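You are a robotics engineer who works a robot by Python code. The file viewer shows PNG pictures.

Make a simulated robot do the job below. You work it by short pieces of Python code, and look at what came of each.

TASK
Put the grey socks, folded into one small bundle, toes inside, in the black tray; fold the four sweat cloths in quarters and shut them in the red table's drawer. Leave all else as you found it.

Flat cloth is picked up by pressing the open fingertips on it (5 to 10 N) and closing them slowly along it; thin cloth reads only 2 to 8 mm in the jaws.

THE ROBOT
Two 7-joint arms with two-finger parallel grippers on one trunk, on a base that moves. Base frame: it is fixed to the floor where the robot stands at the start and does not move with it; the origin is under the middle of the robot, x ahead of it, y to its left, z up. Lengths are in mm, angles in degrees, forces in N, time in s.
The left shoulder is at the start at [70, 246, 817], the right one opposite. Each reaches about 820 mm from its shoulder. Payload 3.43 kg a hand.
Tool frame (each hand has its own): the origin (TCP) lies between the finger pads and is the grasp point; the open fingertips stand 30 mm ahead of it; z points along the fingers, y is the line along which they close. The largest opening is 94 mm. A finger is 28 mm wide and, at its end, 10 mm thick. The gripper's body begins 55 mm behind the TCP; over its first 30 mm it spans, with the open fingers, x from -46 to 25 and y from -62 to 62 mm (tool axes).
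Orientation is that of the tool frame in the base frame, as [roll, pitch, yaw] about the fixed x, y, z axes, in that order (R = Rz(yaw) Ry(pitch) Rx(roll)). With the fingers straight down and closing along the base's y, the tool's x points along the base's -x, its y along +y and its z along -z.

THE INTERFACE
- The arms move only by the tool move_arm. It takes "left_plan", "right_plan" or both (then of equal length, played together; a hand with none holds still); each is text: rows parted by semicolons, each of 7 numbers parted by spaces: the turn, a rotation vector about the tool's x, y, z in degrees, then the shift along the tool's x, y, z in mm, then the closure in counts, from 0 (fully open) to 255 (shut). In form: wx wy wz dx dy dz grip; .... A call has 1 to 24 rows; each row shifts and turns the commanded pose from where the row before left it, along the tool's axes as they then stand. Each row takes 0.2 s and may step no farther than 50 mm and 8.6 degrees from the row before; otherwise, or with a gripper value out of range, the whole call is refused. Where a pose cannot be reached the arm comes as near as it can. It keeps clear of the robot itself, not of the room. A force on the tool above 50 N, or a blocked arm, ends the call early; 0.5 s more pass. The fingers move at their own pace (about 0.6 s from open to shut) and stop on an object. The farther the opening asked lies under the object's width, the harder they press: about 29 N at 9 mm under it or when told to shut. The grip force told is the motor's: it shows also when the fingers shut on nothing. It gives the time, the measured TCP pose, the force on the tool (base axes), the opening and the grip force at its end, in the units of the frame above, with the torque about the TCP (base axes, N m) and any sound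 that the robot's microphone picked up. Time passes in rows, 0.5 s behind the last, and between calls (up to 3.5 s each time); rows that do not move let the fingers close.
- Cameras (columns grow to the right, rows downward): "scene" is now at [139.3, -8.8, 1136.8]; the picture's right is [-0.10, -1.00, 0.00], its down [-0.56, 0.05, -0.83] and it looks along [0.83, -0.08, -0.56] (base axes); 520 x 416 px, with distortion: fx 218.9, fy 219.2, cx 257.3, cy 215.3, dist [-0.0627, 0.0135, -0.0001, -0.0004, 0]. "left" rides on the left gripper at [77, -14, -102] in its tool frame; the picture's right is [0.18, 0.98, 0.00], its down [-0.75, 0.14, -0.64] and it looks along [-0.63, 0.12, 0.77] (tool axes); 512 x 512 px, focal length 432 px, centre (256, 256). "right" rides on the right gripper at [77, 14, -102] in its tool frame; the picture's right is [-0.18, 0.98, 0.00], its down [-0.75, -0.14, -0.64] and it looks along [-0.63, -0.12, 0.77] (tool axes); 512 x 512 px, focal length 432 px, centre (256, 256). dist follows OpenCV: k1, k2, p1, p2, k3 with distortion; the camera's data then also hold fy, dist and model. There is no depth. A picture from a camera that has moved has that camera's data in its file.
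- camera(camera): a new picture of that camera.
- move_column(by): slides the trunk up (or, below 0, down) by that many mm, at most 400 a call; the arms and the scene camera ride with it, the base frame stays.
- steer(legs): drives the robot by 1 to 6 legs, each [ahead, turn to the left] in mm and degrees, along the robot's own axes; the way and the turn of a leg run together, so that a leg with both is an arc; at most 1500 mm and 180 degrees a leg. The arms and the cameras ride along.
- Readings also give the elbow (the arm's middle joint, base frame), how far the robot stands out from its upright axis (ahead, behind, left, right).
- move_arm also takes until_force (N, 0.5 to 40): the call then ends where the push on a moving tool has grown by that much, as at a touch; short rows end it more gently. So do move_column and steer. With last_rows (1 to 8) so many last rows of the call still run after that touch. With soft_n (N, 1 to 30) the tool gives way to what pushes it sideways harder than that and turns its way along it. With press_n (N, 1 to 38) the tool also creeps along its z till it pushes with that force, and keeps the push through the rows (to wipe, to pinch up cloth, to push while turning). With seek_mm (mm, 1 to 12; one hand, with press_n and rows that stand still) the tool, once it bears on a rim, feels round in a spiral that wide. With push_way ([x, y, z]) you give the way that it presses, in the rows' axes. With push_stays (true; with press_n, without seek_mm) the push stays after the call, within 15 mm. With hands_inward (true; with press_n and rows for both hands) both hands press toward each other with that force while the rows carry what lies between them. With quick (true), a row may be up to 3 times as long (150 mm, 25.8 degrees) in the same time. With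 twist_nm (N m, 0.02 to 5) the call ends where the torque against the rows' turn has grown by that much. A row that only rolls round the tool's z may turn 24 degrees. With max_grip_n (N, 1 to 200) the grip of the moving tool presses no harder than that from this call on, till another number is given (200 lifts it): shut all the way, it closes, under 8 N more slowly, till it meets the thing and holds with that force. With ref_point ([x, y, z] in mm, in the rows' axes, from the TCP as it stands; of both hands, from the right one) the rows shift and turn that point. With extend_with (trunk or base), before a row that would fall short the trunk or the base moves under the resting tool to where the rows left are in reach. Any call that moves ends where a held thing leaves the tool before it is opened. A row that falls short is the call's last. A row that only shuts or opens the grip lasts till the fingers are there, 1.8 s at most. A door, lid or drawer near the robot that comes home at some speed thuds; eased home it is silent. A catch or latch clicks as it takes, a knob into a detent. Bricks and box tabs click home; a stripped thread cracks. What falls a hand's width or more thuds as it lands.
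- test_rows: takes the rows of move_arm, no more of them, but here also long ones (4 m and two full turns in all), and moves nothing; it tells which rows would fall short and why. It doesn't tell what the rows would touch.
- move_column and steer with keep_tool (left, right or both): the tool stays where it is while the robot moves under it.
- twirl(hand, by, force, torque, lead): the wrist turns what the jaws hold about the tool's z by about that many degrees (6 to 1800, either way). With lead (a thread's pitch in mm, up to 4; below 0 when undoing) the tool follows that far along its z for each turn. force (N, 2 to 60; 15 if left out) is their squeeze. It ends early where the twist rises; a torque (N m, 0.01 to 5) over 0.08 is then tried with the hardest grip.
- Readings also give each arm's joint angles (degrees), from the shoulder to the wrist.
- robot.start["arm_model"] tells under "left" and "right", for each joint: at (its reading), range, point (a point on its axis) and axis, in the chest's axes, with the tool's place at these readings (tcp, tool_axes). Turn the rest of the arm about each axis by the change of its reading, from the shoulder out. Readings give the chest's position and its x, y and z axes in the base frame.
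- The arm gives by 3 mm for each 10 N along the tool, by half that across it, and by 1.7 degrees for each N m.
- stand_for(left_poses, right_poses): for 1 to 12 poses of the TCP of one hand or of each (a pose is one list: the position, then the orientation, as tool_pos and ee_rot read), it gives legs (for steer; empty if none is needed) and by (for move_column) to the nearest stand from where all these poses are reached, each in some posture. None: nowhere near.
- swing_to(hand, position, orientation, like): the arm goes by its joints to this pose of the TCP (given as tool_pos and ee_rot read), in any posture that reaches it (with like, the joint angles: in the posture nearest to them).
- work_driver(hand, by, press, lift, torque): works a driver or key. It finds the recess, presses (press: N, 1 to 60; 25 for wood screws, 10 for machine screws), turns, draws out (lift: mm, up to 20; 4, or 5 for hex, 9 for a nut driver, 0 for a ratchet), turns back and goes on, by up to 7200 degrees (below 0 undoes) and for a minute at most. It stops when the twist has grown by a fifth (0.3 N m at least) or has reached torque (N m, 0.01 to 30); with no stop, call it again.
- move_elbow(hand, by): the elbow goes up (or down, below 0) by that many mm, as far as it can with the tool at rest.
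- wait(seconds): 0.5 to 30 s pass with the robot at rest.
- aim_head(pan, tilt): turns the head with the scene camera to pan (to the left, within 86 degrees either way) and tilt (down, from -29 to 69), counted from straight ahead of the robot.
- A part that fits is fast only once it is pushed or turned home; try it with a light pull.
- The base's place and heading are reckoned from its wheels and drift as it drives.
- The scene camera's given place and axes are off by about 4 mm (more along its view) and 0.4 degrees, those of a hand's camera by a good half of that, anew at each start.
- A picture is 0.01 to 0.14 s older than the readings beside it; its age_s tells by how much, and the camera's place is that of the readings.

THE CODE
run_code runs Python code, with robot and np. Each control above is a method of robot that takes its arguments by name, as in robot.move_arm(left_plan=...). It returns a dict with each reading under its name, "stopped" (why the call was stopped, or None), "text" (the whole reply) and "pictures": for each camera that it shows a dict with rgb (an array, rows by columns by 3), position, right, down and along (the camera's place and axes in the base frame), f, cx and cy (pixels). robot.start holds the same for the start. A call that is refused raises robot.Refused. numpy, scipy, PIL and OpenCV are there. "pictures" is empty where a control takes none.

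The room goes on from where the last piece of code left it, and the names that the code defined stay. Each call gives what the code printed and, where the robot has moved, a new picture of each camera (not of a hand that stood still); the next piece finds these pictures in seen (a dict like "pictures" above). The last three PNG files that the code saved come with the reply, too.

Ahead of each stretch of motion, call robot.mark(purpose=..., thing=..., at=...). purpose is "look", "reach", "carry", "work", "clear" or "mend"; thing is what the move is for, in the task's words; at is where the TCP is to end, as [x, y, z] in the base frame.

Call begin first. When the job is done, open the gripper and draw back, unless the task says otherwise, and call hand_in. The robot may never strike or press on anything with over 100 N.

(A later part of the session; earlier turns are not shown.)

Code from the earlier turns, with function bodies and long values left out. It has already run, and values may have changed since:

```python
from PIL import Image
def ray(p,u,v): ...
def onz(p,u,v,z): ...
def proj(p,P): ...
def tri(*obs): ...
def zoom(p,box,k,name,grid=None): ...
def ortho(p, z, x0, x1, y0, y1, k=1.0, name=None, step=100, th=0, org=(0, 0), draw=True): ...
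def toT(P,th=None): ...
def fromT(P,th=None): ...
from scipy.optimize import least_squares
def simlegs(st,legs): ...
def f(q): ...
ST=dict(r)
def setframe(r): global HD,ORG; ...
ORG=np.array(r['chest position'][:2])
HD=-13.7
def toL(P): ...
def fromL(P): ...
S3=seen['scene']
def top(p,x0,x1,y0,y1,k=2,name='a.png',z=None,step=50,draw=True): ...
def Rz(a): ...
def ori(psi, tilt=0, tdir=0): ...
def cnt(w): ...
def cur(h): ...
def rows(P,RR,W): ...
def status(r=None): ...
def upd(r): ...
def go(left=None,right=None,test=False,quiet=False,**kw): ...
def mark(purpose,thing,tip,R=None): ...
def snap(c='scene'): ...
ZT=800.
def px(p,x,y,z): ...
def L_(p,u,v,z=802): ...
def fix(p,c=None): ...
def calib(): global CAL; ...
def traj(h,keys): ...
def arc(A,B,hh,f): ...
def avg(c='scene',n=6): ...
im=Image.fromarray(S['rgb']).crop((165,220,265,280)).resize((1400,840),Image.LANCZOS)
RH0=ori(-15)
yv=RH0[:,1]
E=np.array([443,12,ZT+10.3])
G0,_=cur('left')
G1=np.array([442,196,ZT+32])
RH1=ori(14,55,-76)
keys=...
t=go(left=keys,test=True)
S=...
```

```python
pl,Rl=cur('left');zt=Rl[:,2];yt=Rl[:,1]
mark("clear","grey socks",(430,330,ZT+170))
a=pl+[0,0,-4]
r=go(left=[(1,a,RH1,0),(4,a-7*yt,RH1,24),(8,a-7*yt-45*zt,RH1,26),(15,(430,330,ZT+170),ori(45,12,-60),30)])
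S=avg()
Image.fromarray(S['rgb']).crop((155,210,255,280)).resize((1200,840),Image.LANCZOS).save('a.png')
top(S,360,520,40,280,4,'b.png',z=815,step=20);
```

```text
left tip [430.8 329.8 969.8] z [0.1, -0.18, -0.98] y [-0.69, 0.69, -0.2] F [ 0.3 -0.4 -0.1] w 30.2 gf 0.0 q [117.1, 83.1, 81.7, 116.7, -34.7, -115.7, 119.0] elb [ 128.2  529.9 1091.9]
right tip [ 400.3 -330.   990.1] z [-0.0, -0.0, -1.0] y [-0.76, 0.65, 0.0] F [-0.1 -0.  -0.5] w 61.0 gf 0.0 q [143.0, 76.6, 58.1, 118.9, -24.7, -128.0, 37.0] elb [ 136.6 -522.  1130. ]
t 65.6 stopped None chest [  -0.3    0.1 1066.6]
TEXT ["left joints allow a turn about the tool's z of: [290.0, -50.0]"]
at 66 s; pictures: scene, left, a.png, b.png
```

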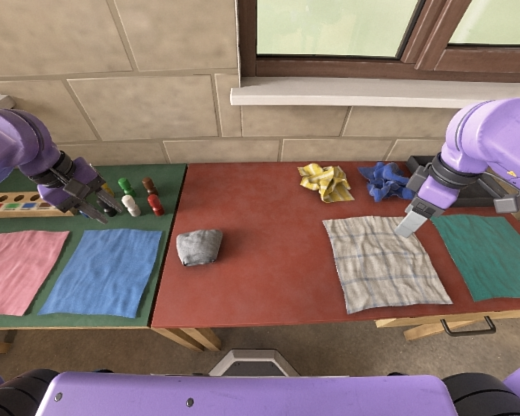

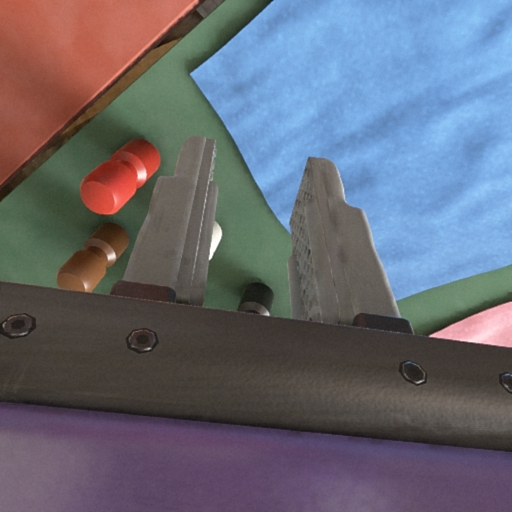

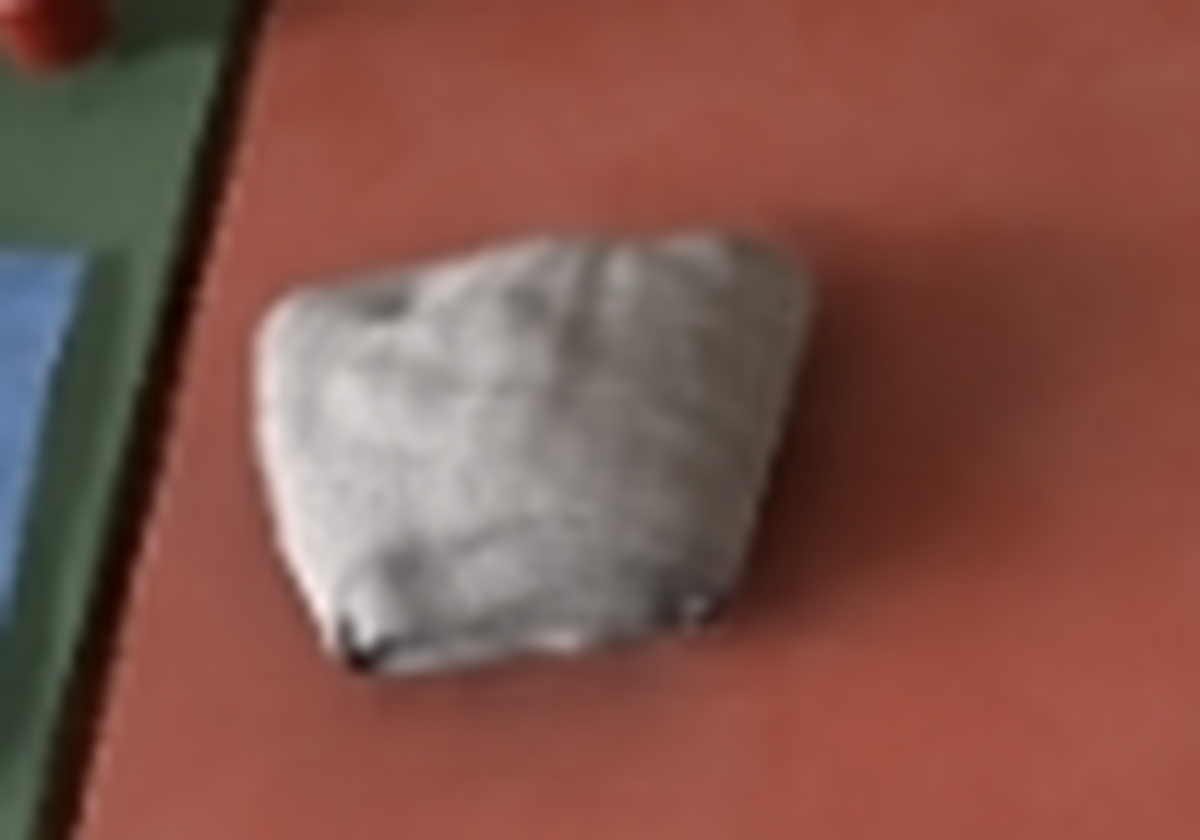

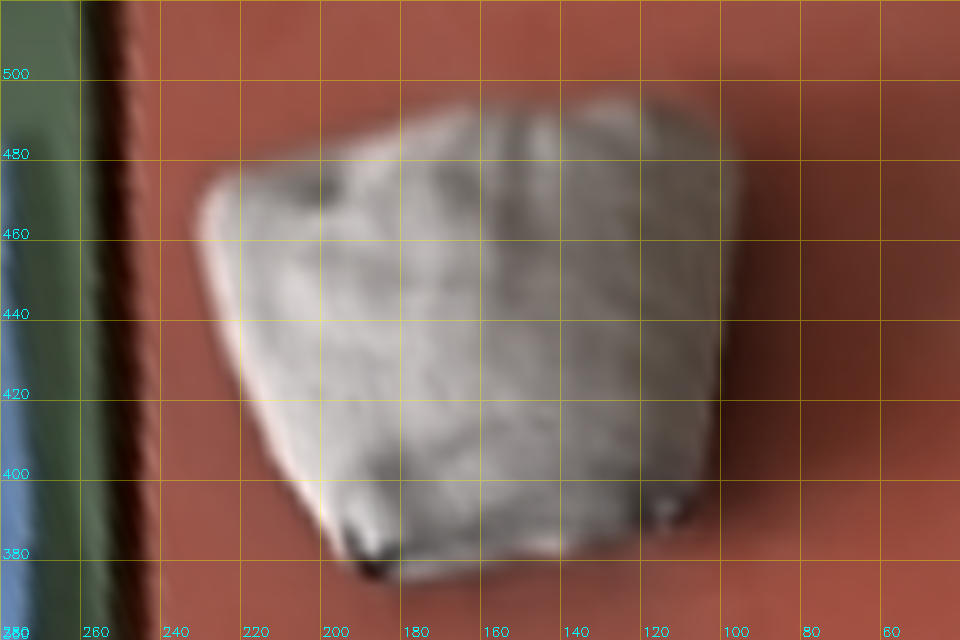

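```python
RS=ori(-5);SP=np.array([434,123,ZT])
kl=[(12,(410,640,ZT+230),ori(90,24,90),30)]
kr=[(8,(425,-70,ZT+170),ori(15),64),(14,SP+[0,0,85],RS,66)]
t=go(left=kl,right=kr,test=True)
if 'every row' in t['text']:
    mark("reach","grey socks",SP+[0,0,15])
    r=go(left=kl,right=kr)
    L7=avg('left');zoom(L7,(0,0,512,340),3,'a.png')
    R7=avg('right');top(R7,340,540,40,260,4,'b.png',z=820,step=20);
```

```text
left max step [34.1  4.6]
right max step [40.   4.4]
every row is in reach
left tip [ 408.7  639.9 1029.7] z [0.0, 0.41, -0.91] y [-1.0, -0.0, -0.0] F [ 1.1 -1.9  0.9] w 30.2 gf 0.1 q [123.9, 88.0, 81.6, 90.5, -52.4, -151.1, 144.5] elb [ 104.5  534.5 1086. ]
right tip [432.4 123.  884.5] z [-0.0, -0.0, -1.0] y [0.08, 1.0, -0.0] F [ 0.4  0.1 -0.3] w 64.0 gf 0.0 q [123.3, -9.7, 61.5, 79.2, -25.0, -81.0, 99.8] elb [ 312.6 -171.3 1210. ]
t 68.9 stopped None chest [  -0.4    0.2 1067.8]
TEXT ["left joints allow a turn about the tool's z of: [310.0, -20.0]", "right joints allow a turn about the tool's z of: [60.0, -320.0]"]
at 69 s; pictures: scene, right, left, a.png, b.png
```

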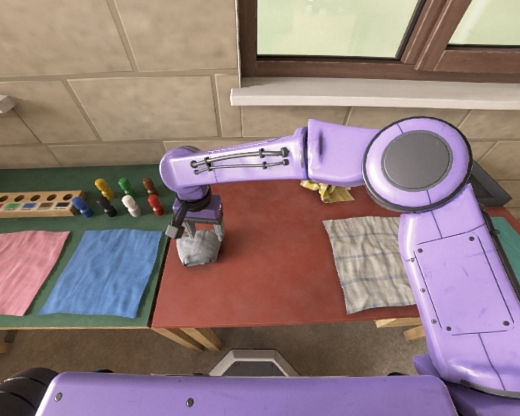

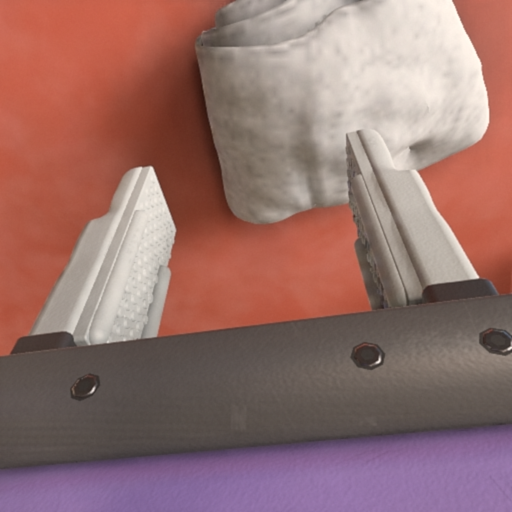

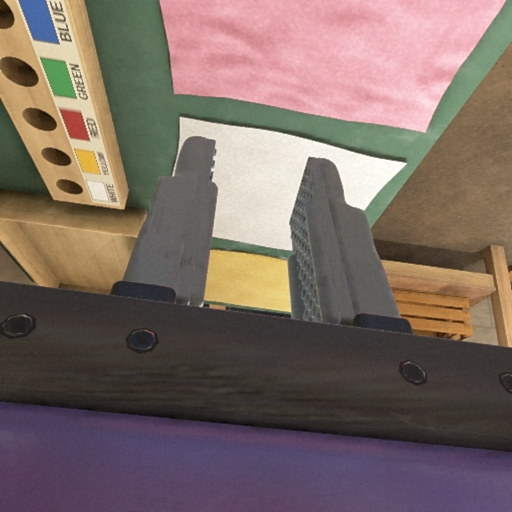

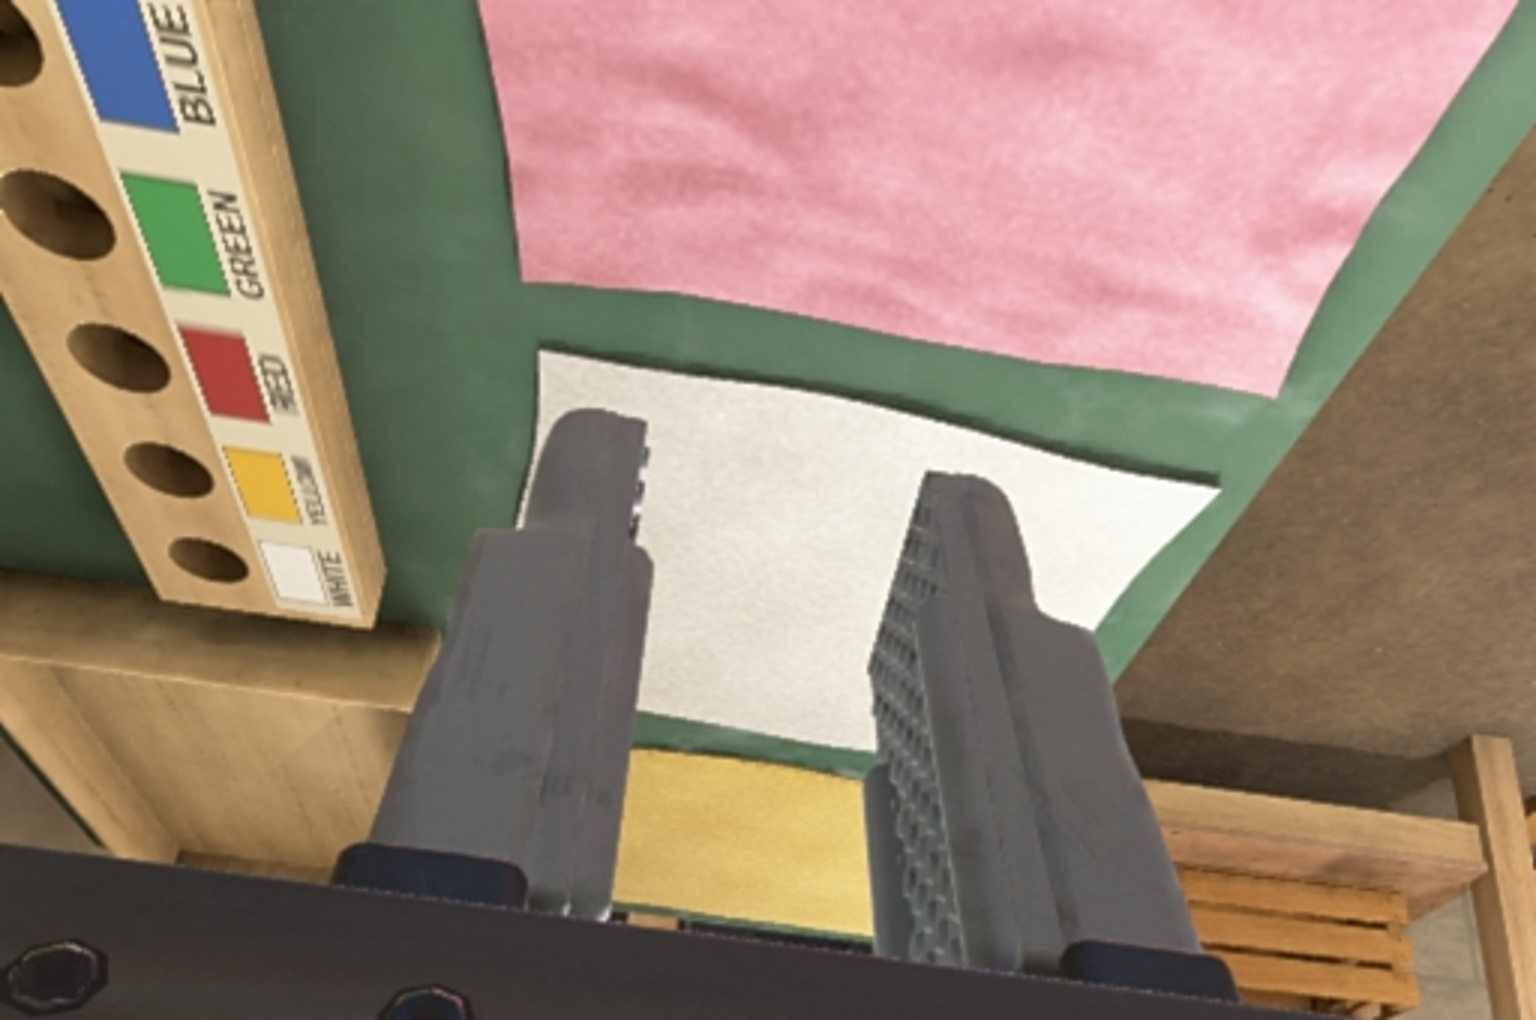

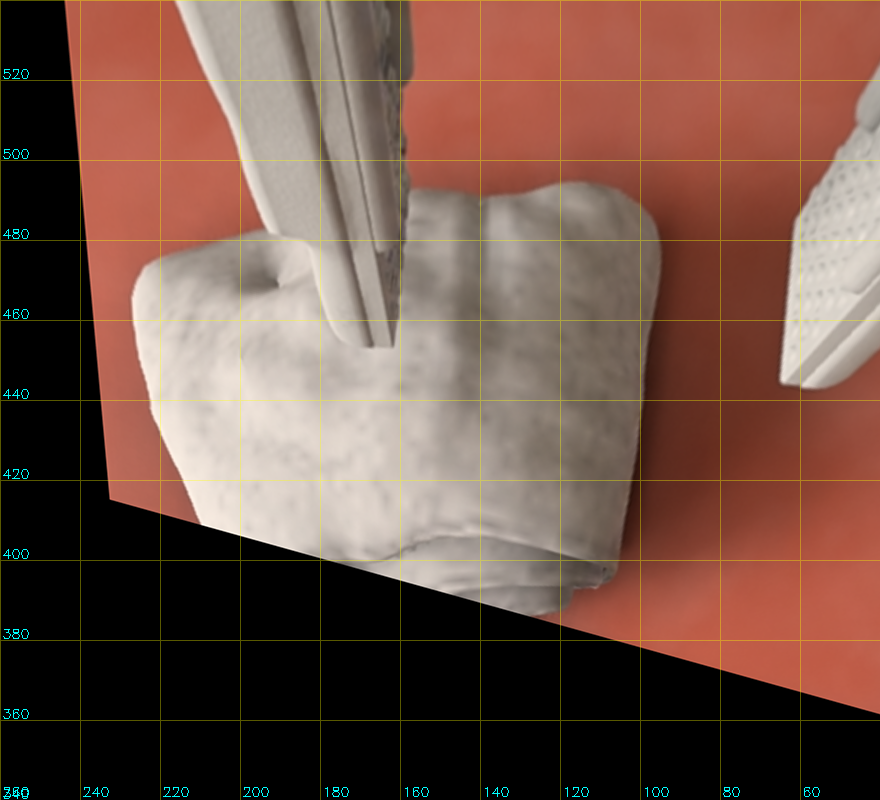

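```python
Sf=fix(S3)
b=L_(Sf,436.2,206.7,801);print('bottom near left',b)
for z in(845,850,855,860):
    print(z,[L_(Sf,u-.5,v-.5,z)[:2].round().tolist() for u,v in((443.7,198),(512.5,198.3),(411.3,156.2),(470.3,156.3))])
for tip,t in(((650,-700,825),30),((650,-700,825),38),((660,-720,825),42)):
    Rt=ori(-128,t,-38)
    go(right=[(8,(480,-250,1000),ori(-50,15,20),0),(18,np.array(tip)+[20,-15,110],Rt,0),(22,tip,Rt,0)],test=True)
```

```text
bottom near left [ 612.4 -643.1  801. ]
845 [[616.0, -641.0], [622.0, -904.0], [844.0, -625.0], [859.0, -894.0]]
850 [[611.0, -634.0], [618.0, -896.0], [837.0, -619.0], [852.0, -886.0]]
855 [[607.0, -628.0], [613.0, -887.0], [830.0, -613.0], [845.0, -877.0]]
860 [[602.0, -622.0], [608.0, -878.0], [823.0, -607.0], [838.0, -868.0]]
right max step [65.8  7.8]
right hand would fall short: row 16, 17, 18, 19, 20, 21 (row 16: the arm is stretched; short by 8.0 mm and 1.0 degrees; the last pose is in reach with the trunk moved by -50.0 mm; with extend_with the robot looks for a place from which the rows are in reach)
right max step [65.5  8. ]
every row is in reach
right max step [68.4  8. ]
right hand would fall short: row 17, 18, 19 (row 17: the arm is stretched; short by 11.0 mm and 3.0 degrees; another posture of the arm reaches the last pose; with extend_with the robot looks for a place from which the rows are in reach)
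at 69 s; pictures: scene
```

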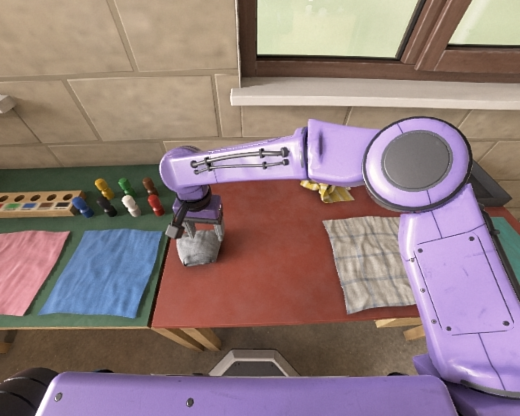

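```python
RS=ori(-8,17,82);yv=RS[:,1];print(yv)
Eo=np.array([436.5,93,ZT+6]);C0=Eo+30*yv;Ei=Eo+60*yv
mark("reach","grey socks",C0,RS)
r=go(right=[(4,C0+[0,-2,38],RS,60),(9,C0,RS,60)],left=[(9,(410,420,ZT+230),ori(40,5,90),40)])
Image.fromarray(snap('right')['rgb']).save('a.png')
```

```text
[0.1 0.9 0.3]
left tip [ 409.9  420.3 1030.4] z [-0.0, 0.08, -1.0] y [-0.64, 0.76, 0.06] F [ 0.7 -0.4  0.4] w 40.2 gf 0.1 q [127.9, 80.8, 79.5, 108.0, -12.5, -156.3, 135.1] elb [ 131.9  527.7 1109. ]
right tip [440.3 121.6 815. ] z [0.04, 0.29, -0.96] y [0.13, 0.95, 0.29] F [0.7 0.4 1.3] w 61.0 gf 0.4 q [116.8, 0.3, 56.6, 92.7, -44.3, -49.4, 94.9] elb [ 335.3 -222.4 1183. ]
t 71.5 stopped None chest [  -0.4    0.4 1067.1]
TEXT ["left joints allow a turn about the tool's z of: [310.0, -40.0]", "right joints allow a turn about the tool's z of: [110.0, -290.0]"]
at 72 s; pictures: scene, right, left, a.png
```

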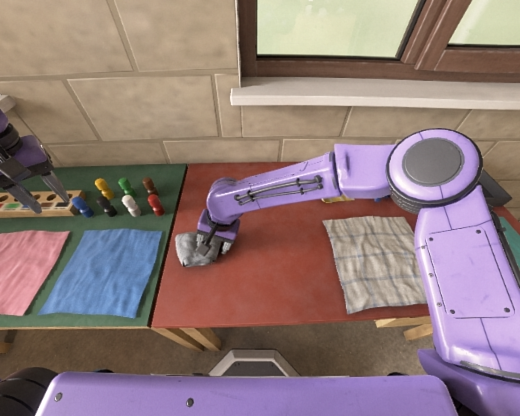

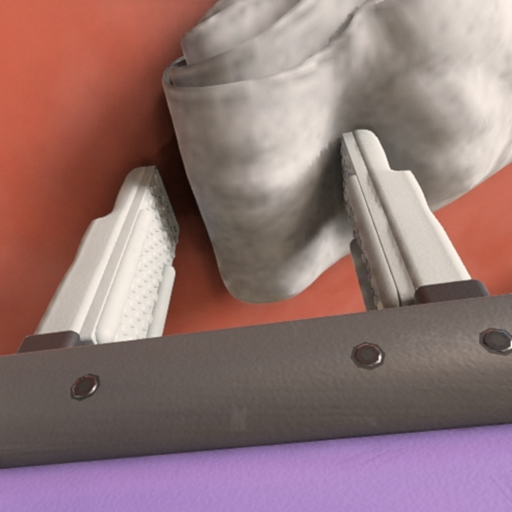

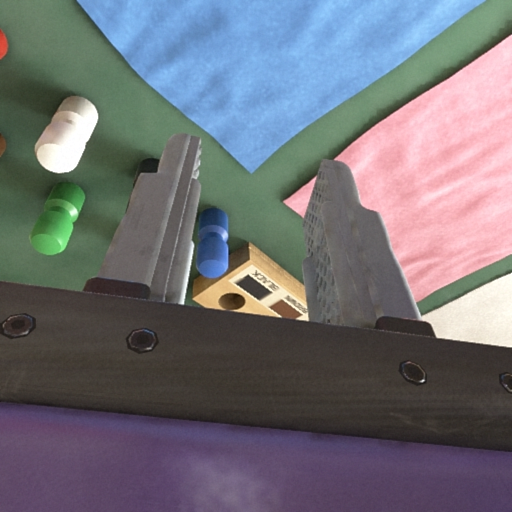

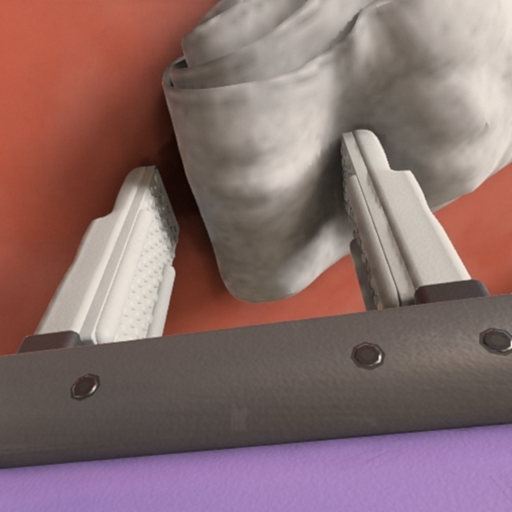

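```python
pr,_=cur('right');C1=pr+np.array([3,21,2.0])
mark("work","grey socks",C1,RS)
r=go(right=[(9,C1,RS,14),(10,None,None,0),(12,None,None,0)])
Image.fromarray(snap('right')['rgb']).save('a.png')
```

```text
left tip [ 409.5  420.3 1030.7] z [-0.0, 0.08, -1.0] y [-0.64, 0.76, 0.06] F [ 1.  -0.3  0.3] w 40.2 gf 0.0 q [128.0, 80.8, 79.5, 107.9, -12.5, -156.4, 135.2] elb [ 131.9  527.7 1109. ]
right tip [444.  142.3 819.3] z [0.05, 0.29, -0.95] y [0.13, 0.95, 0.3] F [0.4 0.1 5.3] w 12.2 gf 28.0 q [115.9, -2.9, 57.9, 88.7, -43.8, -50.9, 95.9] elb [ 335.6 -206.9 1178. ]
t 74.6 stopped None chest [  -0.8    0.2 1066.9]
TEXT ["right joints allow a turn about the tool's z of: [100.0, -290.0]"]
at 75 s; pictures: scene, right, a.png
```

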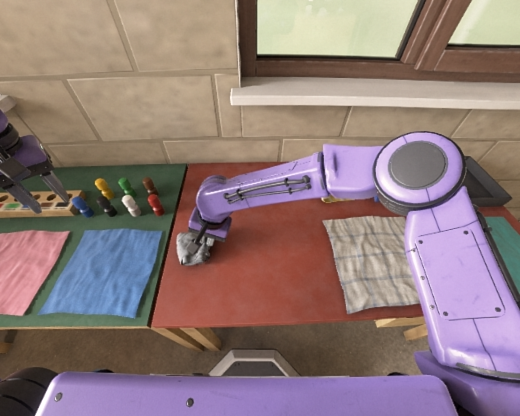

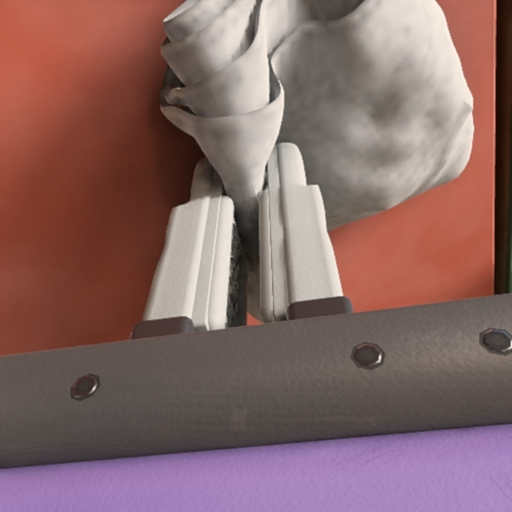

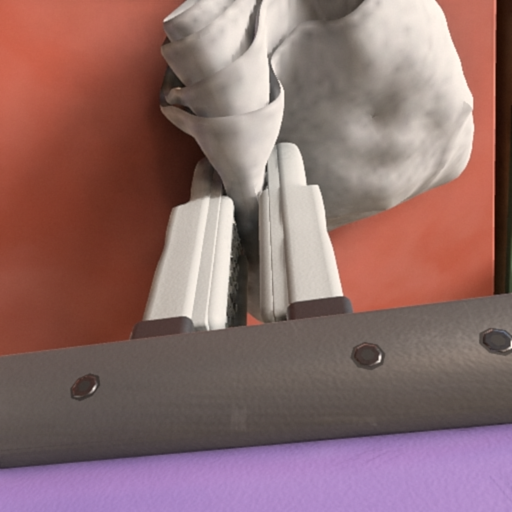

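```python
pr,_=cur('right')
RC=ori(-90,35,0)
kr=[(4,pr+[0,8,75],ori(-8,24,82),0),(11,(470,-30,ZT+185),ori(-48,30,42),0),(18,(540,-215,ZT+200),RC,0)]
t=go(right=kr,test=True)
if 'every row' in t['text']:
    mark("carry","grey socks",(690,-766,ZT+25),RC)
    r=go(right=kr)
    S=avg();zoom(S,(260,130,440,280),6,'a.png')
```

```text
right max step [36.1  6. ]
every row is in reach
left tip [ 410.   420.6 1030.4] z [-0.0, 0.08, -1.0] y [-0.64, 0.76, 0.06] F [ 0.9 -0.1  0.4] w 40.2 gf 0.3 q [128.0, 80.8, 79.5, 107.9, -12.4, -156.4, 135.2] elb [ 131.9  527.7 1109. ]
right tip [ 540.4 -213.8  998.3] z [0.57, -0.01, -0.82] y [0.82, 0.0, 0.57] F [ 0.9 -0.3 -0.2] w 11.1 gf 25.5 q [168.7, 25.1, 18.4, 120.3, -54.4, -40.0, 155.5] elb [ 149.7 -360.3 1323. ]
t 82.4 stopped None chest [  -0.3    0.4 1066.9]
TEXT ["right joints allow a turn about the tool's z of: [20.0, -350.0]"]
at 83 s; pictures: scene, right, a.png
```

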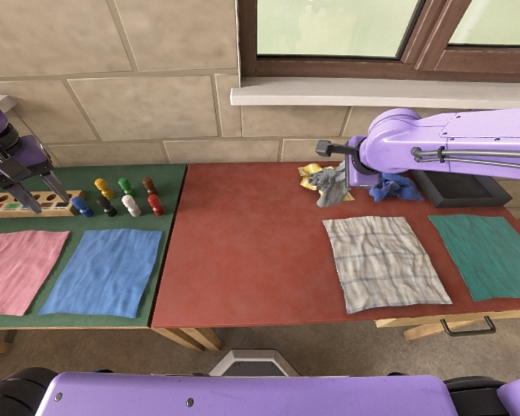

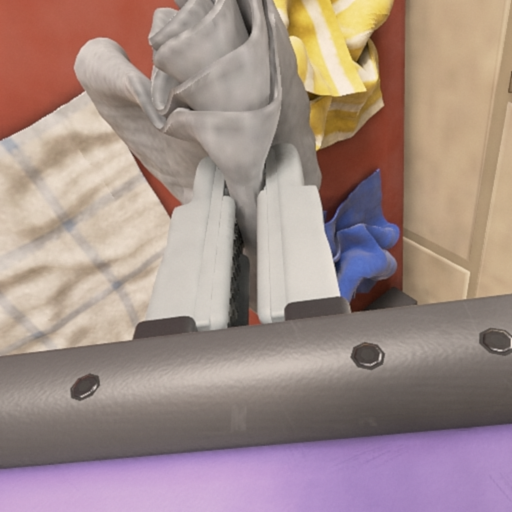

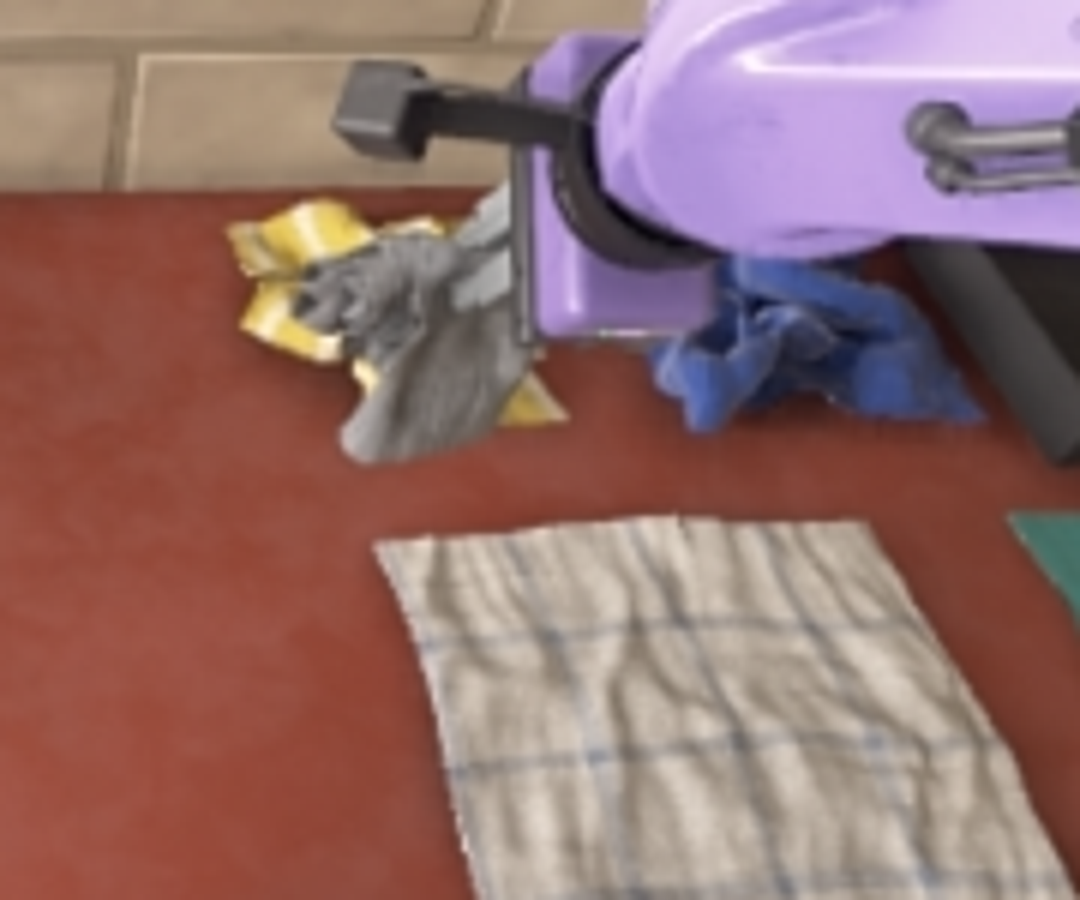

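```python
R8=avg('right');zoom(R8,(40,0,360,260),4,'a.png')
Image.fromarray(S['rgb']).crop((295,150,375,220)).resize((1120,980),Image.LANCZOS).save('b.png')
X,e=tri((R8,88,45),(S,260+352/6-.5,130+450/6-.5));print(toL(X),e)
```

```text
[ 525.6 -175.5  901.1] [2.1, 2.1]
at 86 s; pictures: a.png, b.png
```

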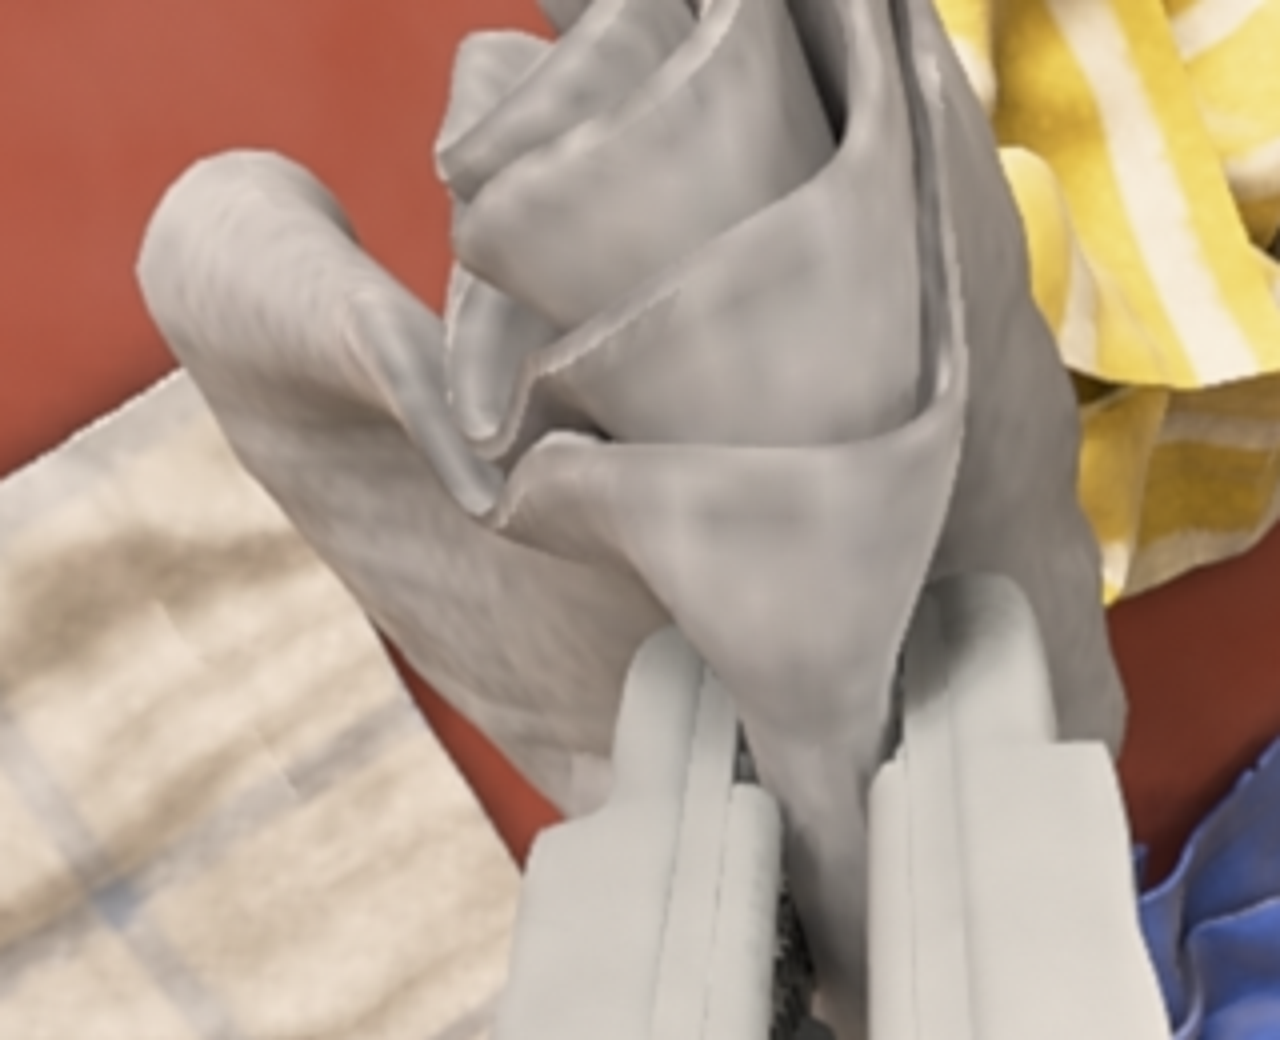

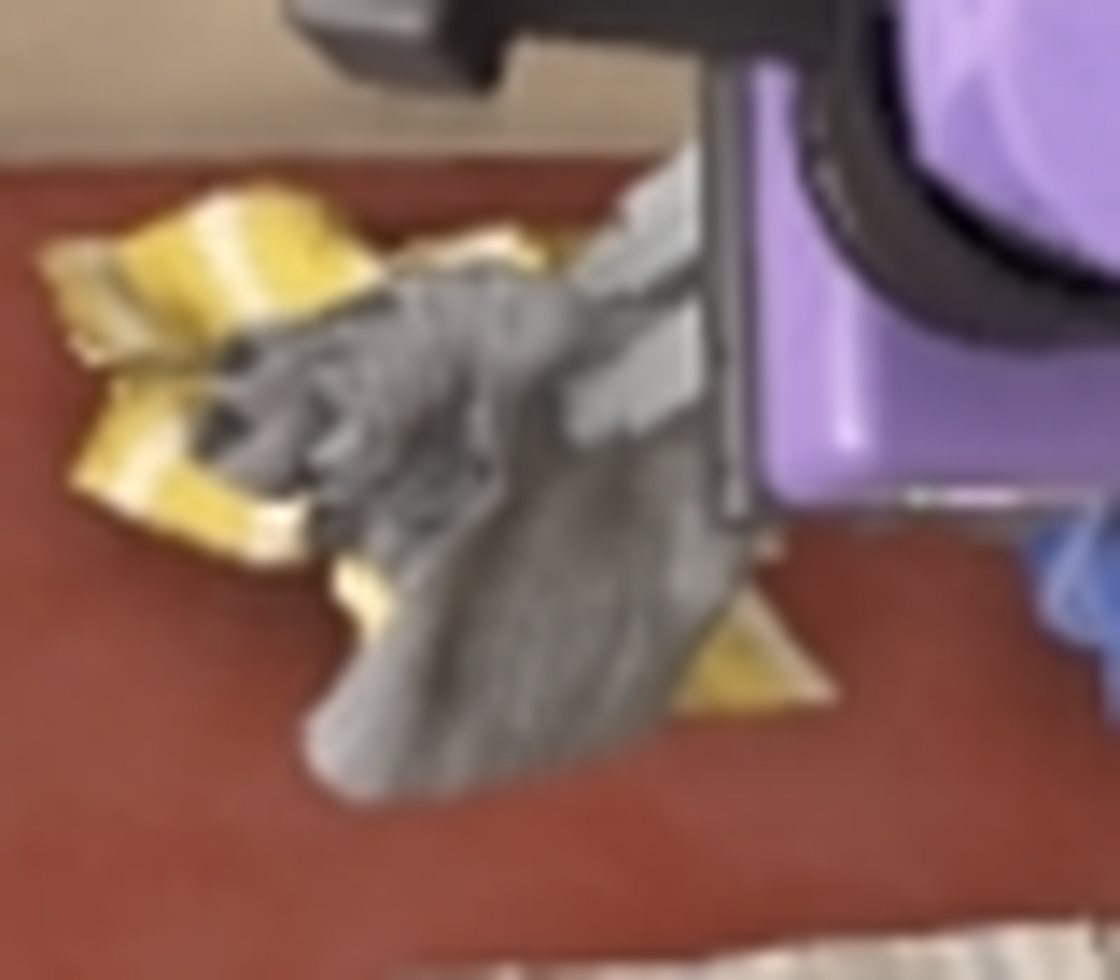

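```python
def pose():
    return np.array(ST['robot x, y, heading'],float)
def newframe():
    global ORG,HD
    ax=np.array(ST['chest axes']);ORG=np.array(ST['chest position'][:2]);HD=float(np.degrees(np.arctan2(ax[0][1],ax[0][0])))
def shift_legs(dx,dy,dh,a1=-60,a3=60,sgn=-1):
    # relative goal in the robot's present axes; middle leg driven backwards if sgn<0
    f=lambda q:(simlegs([0,0,0],[[a1,q[0]],[q[1],0],[a3,dh-q[0]]])[:2]-[dx,dy])
    g=np.degrees(np.arctan2(dy*sgn,dx*sgn))
    q=least_squares(f,[g,sgn*np.hypot(dx,dy)]).x
    return [[a1,round(q[0],1)],[round(q[1],1),0],[a3,round(dh-q[0],1)]]
F1=(ORG.copy(),HD)
legs=shift_legs(-25,-490,1.9,a1=-70,a3=90);print(legs)
legs=[[float(a),float(b)] for a,b in legs]
r=robot.steer(legs=legs);upd(r)
print(r['text'])
print('new place in old frame',toL(r['chest position']));newframe();print(HD)
S9=avg();top(S9,150,950,-500,400,1.6,'a.png',z=801);
```

```text
[[-70, np.float64(85.7)], [np.float64(-505.0), 0], [90, np.float64(-83.8)]]
t: 100.2
left_tool_pos: [1051.3, 633.0, 1060.6]
left_ee_rot: [176.4, 3.0, -151.9]
left_wrist_force: [1.4, -1.0, -0.3]
left_torque: [0.15, 0.18, 0.02]
left_grip_width: 40.2
left_grip_force: 0.1
left_joint angles: [128.4, 80.8, 79.1, 108.0, -12.4, -156.4, 135.3]
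left_elbow: [802.0, 796.9, 1109.0]
right_tool_pos: [1032.5, -8.7, 1023.4]
right_ee_rot: [145.2, 0.4, 78.0]
right_wrist_force: [1.5, -0.4, 0.3]
right_torque: [0.0, 0.18, 0.18]
right_grip_width: 10.8
right_grip_force: 25.1
right_joint angles: [168.7, 24.8, 18.3, 120.2, -54.0, -40.0, 155.3]
right_elbow: [637.0, -74.0, 1323.0]
trunk travel left (down, up): [-647.0, 193.0]
robot x, y, heading: [568.2, 308.4, -12.0]
stands out: [550.0, 270.0, 590.0, 430.0]
chest position: [564.1, 308.8, 1067.1]
chest axes: [[0.9785, -0.2062, 0.0003], [0.2062, 0.9785, -0.0004], [-0.0002, 0.0004, 1.0]]
head pan, tilt: [0.0, 52.0]
new place in old frame [ -33.1 -488.4 1067.1]
-11.8998715025107
at 101 s; pictures: scene, right, left, a.png
```

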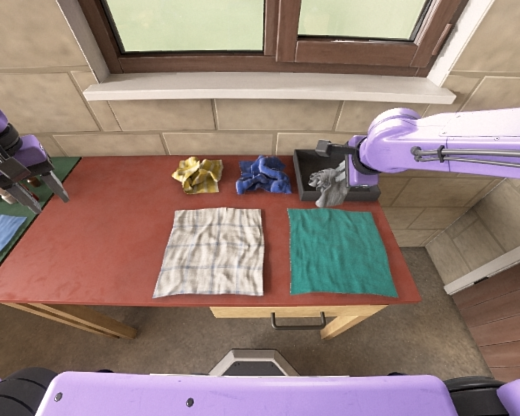

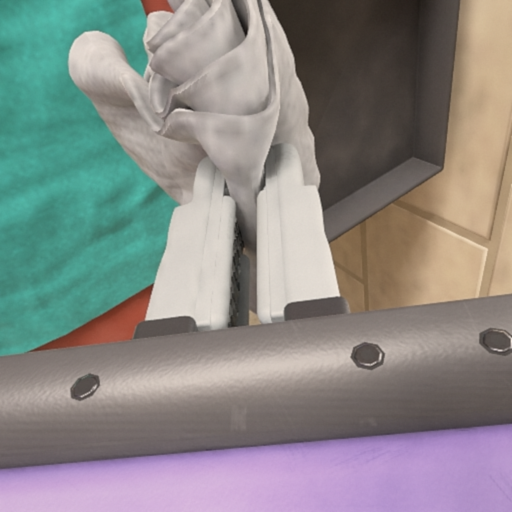

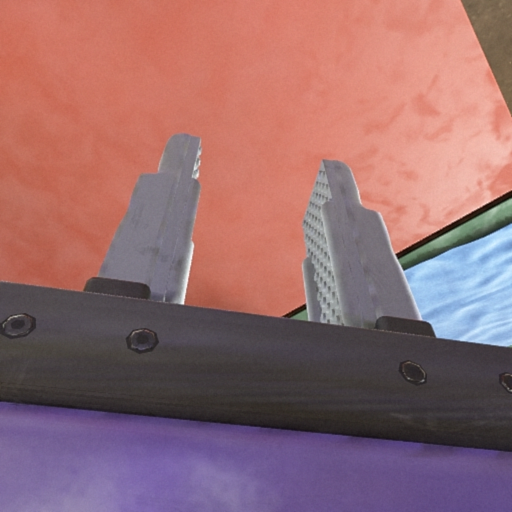

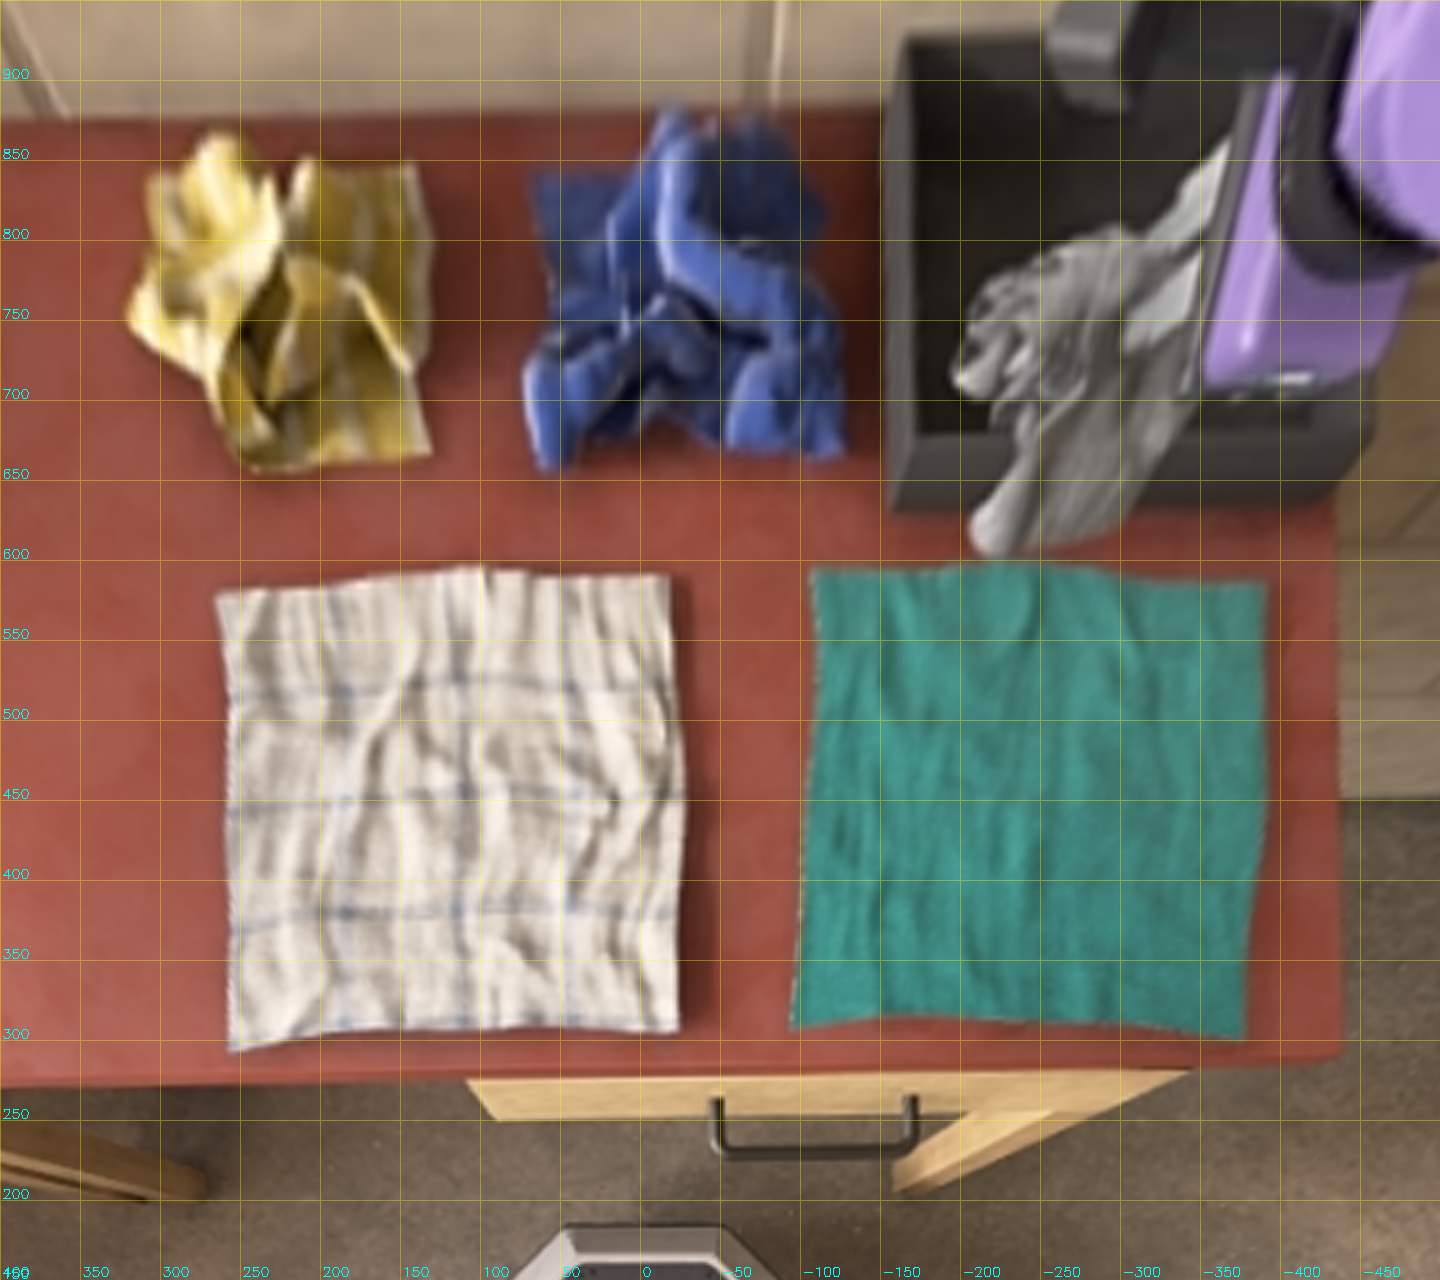

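```python
kr=[(6,(720,-285,990),ori(-90,42,0),0),(10,(797,-295,925),ori(-90,45,0),0),(12,(792,-295,898),ori(-90,42,0),0),(16,(752,-295,853),ori(-90,32,0),0),(21,(710,-295,826),ori(-90,20,0),0)]
t=go(right=kr,test=True)
if 'every row' in t['text']:
    mark("carry","grey socks",(710,-295,826),ori(-90,20,0))
    r=go(right=kr)
    S=avg();zoom(S,(280,120,400,220),8,'a.png')
```

```text
right max step [35.9  2.5]
every row is in reach
left tip [ 409.9  420.  1030.6] z [-0.0, 0.08, -1.0] y [-0.64, 0.76, 0.06] F [ 0.3 -0.3 -0.3] w 40.2 gf 0.1 q [128.3, 80.8, 79.1, 108.0, -12.4, -156.4, 135.2] elb [ 132.1  526.7 1109. ]
right tip [ 711.  -295.   828.9] z [0.35, -0.0, -0.94] y [0.94, 0.0, 0.35] F [ 2.  -1.   4.8] w 10.8 gf 25.1 q [113.8, 25.3, 33.6, 61.4, -38.2, -54.0, 123.1] elb [ 326.1 -355.2 1153. ]
t 105.5 stopped None chest [   0.     0.  1067.2]
TEXT ["right joints allow a turn about the tool's z of: [90.0, -310.0]"]
at 106 s; pictures: scene, right, a.png
```

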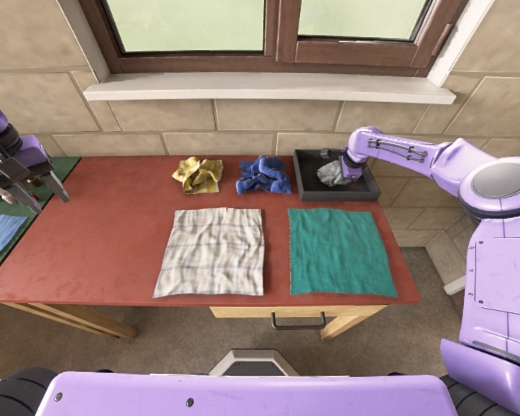

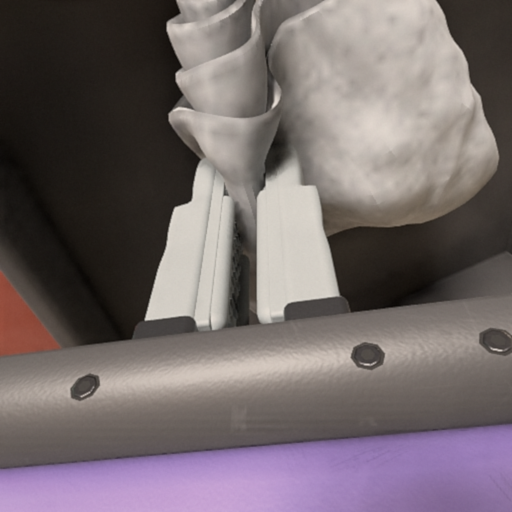

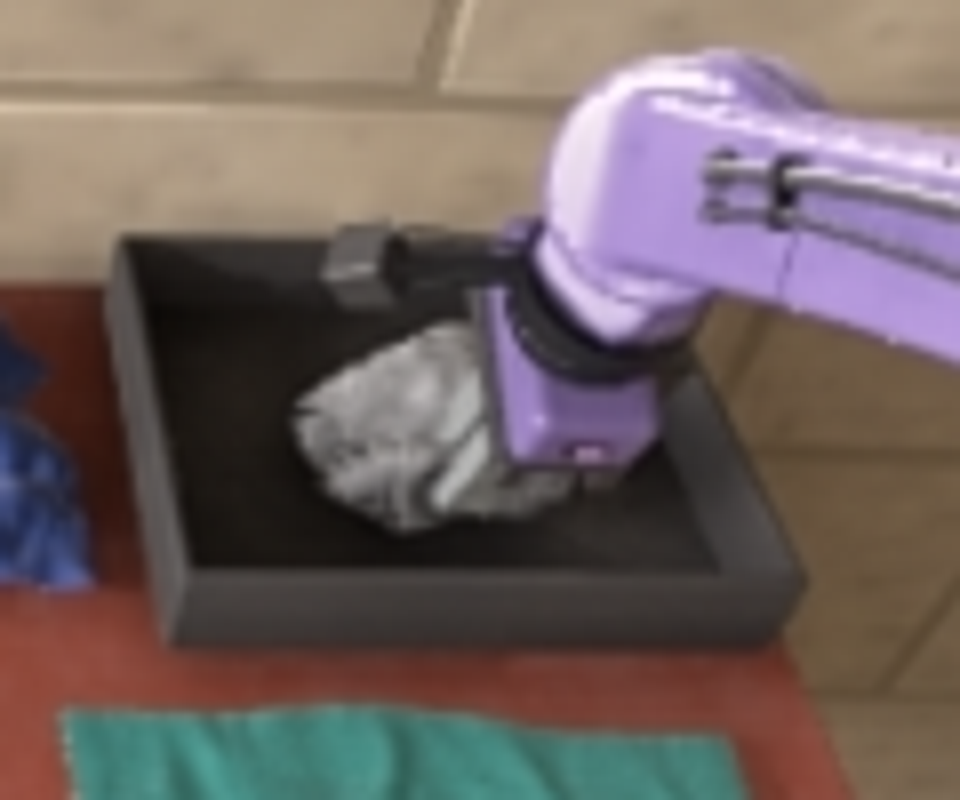

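```python
pr,Rr=cur('right')
mark("clear","grey socks",(660,-300,ZT+130))
a=pr+[-19,0,0]
r=go(right=[(5,a,None,52),(8,a+[-18,0,52],None,54),(12,(668,-318,ZT+135),ori(-80,14,0),54)])
S=avg();zoom(S,(280,120,400,220),8,'a.png')
```

```text
left tip [ 410.2  419.7 1030.6] z [-0.0, 0.08, -1.0] y [-0.64, 0.76, 0.06] F [ 0.5 -0.4 -0.1] w 40.2 gf 0.0 q [128.4, 80.8, 79.1, 108.0, -12.2, -156.5, 135.4] elb [ 133.1  527.  1109. ]
right tip [ 667.3 -318.   932.2] z [0.24, 0.01, -0.97] y [0.96, 0.17, 0.23] F [ 1.1  0.1 -0.3] w 52.1 gf 0.0 q [126.8, 31.2, 35.6, 66.2, -29.7, -75.3, 116.9] elb [ 289.9 -382.2 1201. ]
t 108.4 stopped None chest [   0.3   -0.4 1066.7]
TEXT ["right joints allow a turn about the tool's z of: [90.0, -310.0]"]
at 108 s; pictures: scene, right, a.png
```

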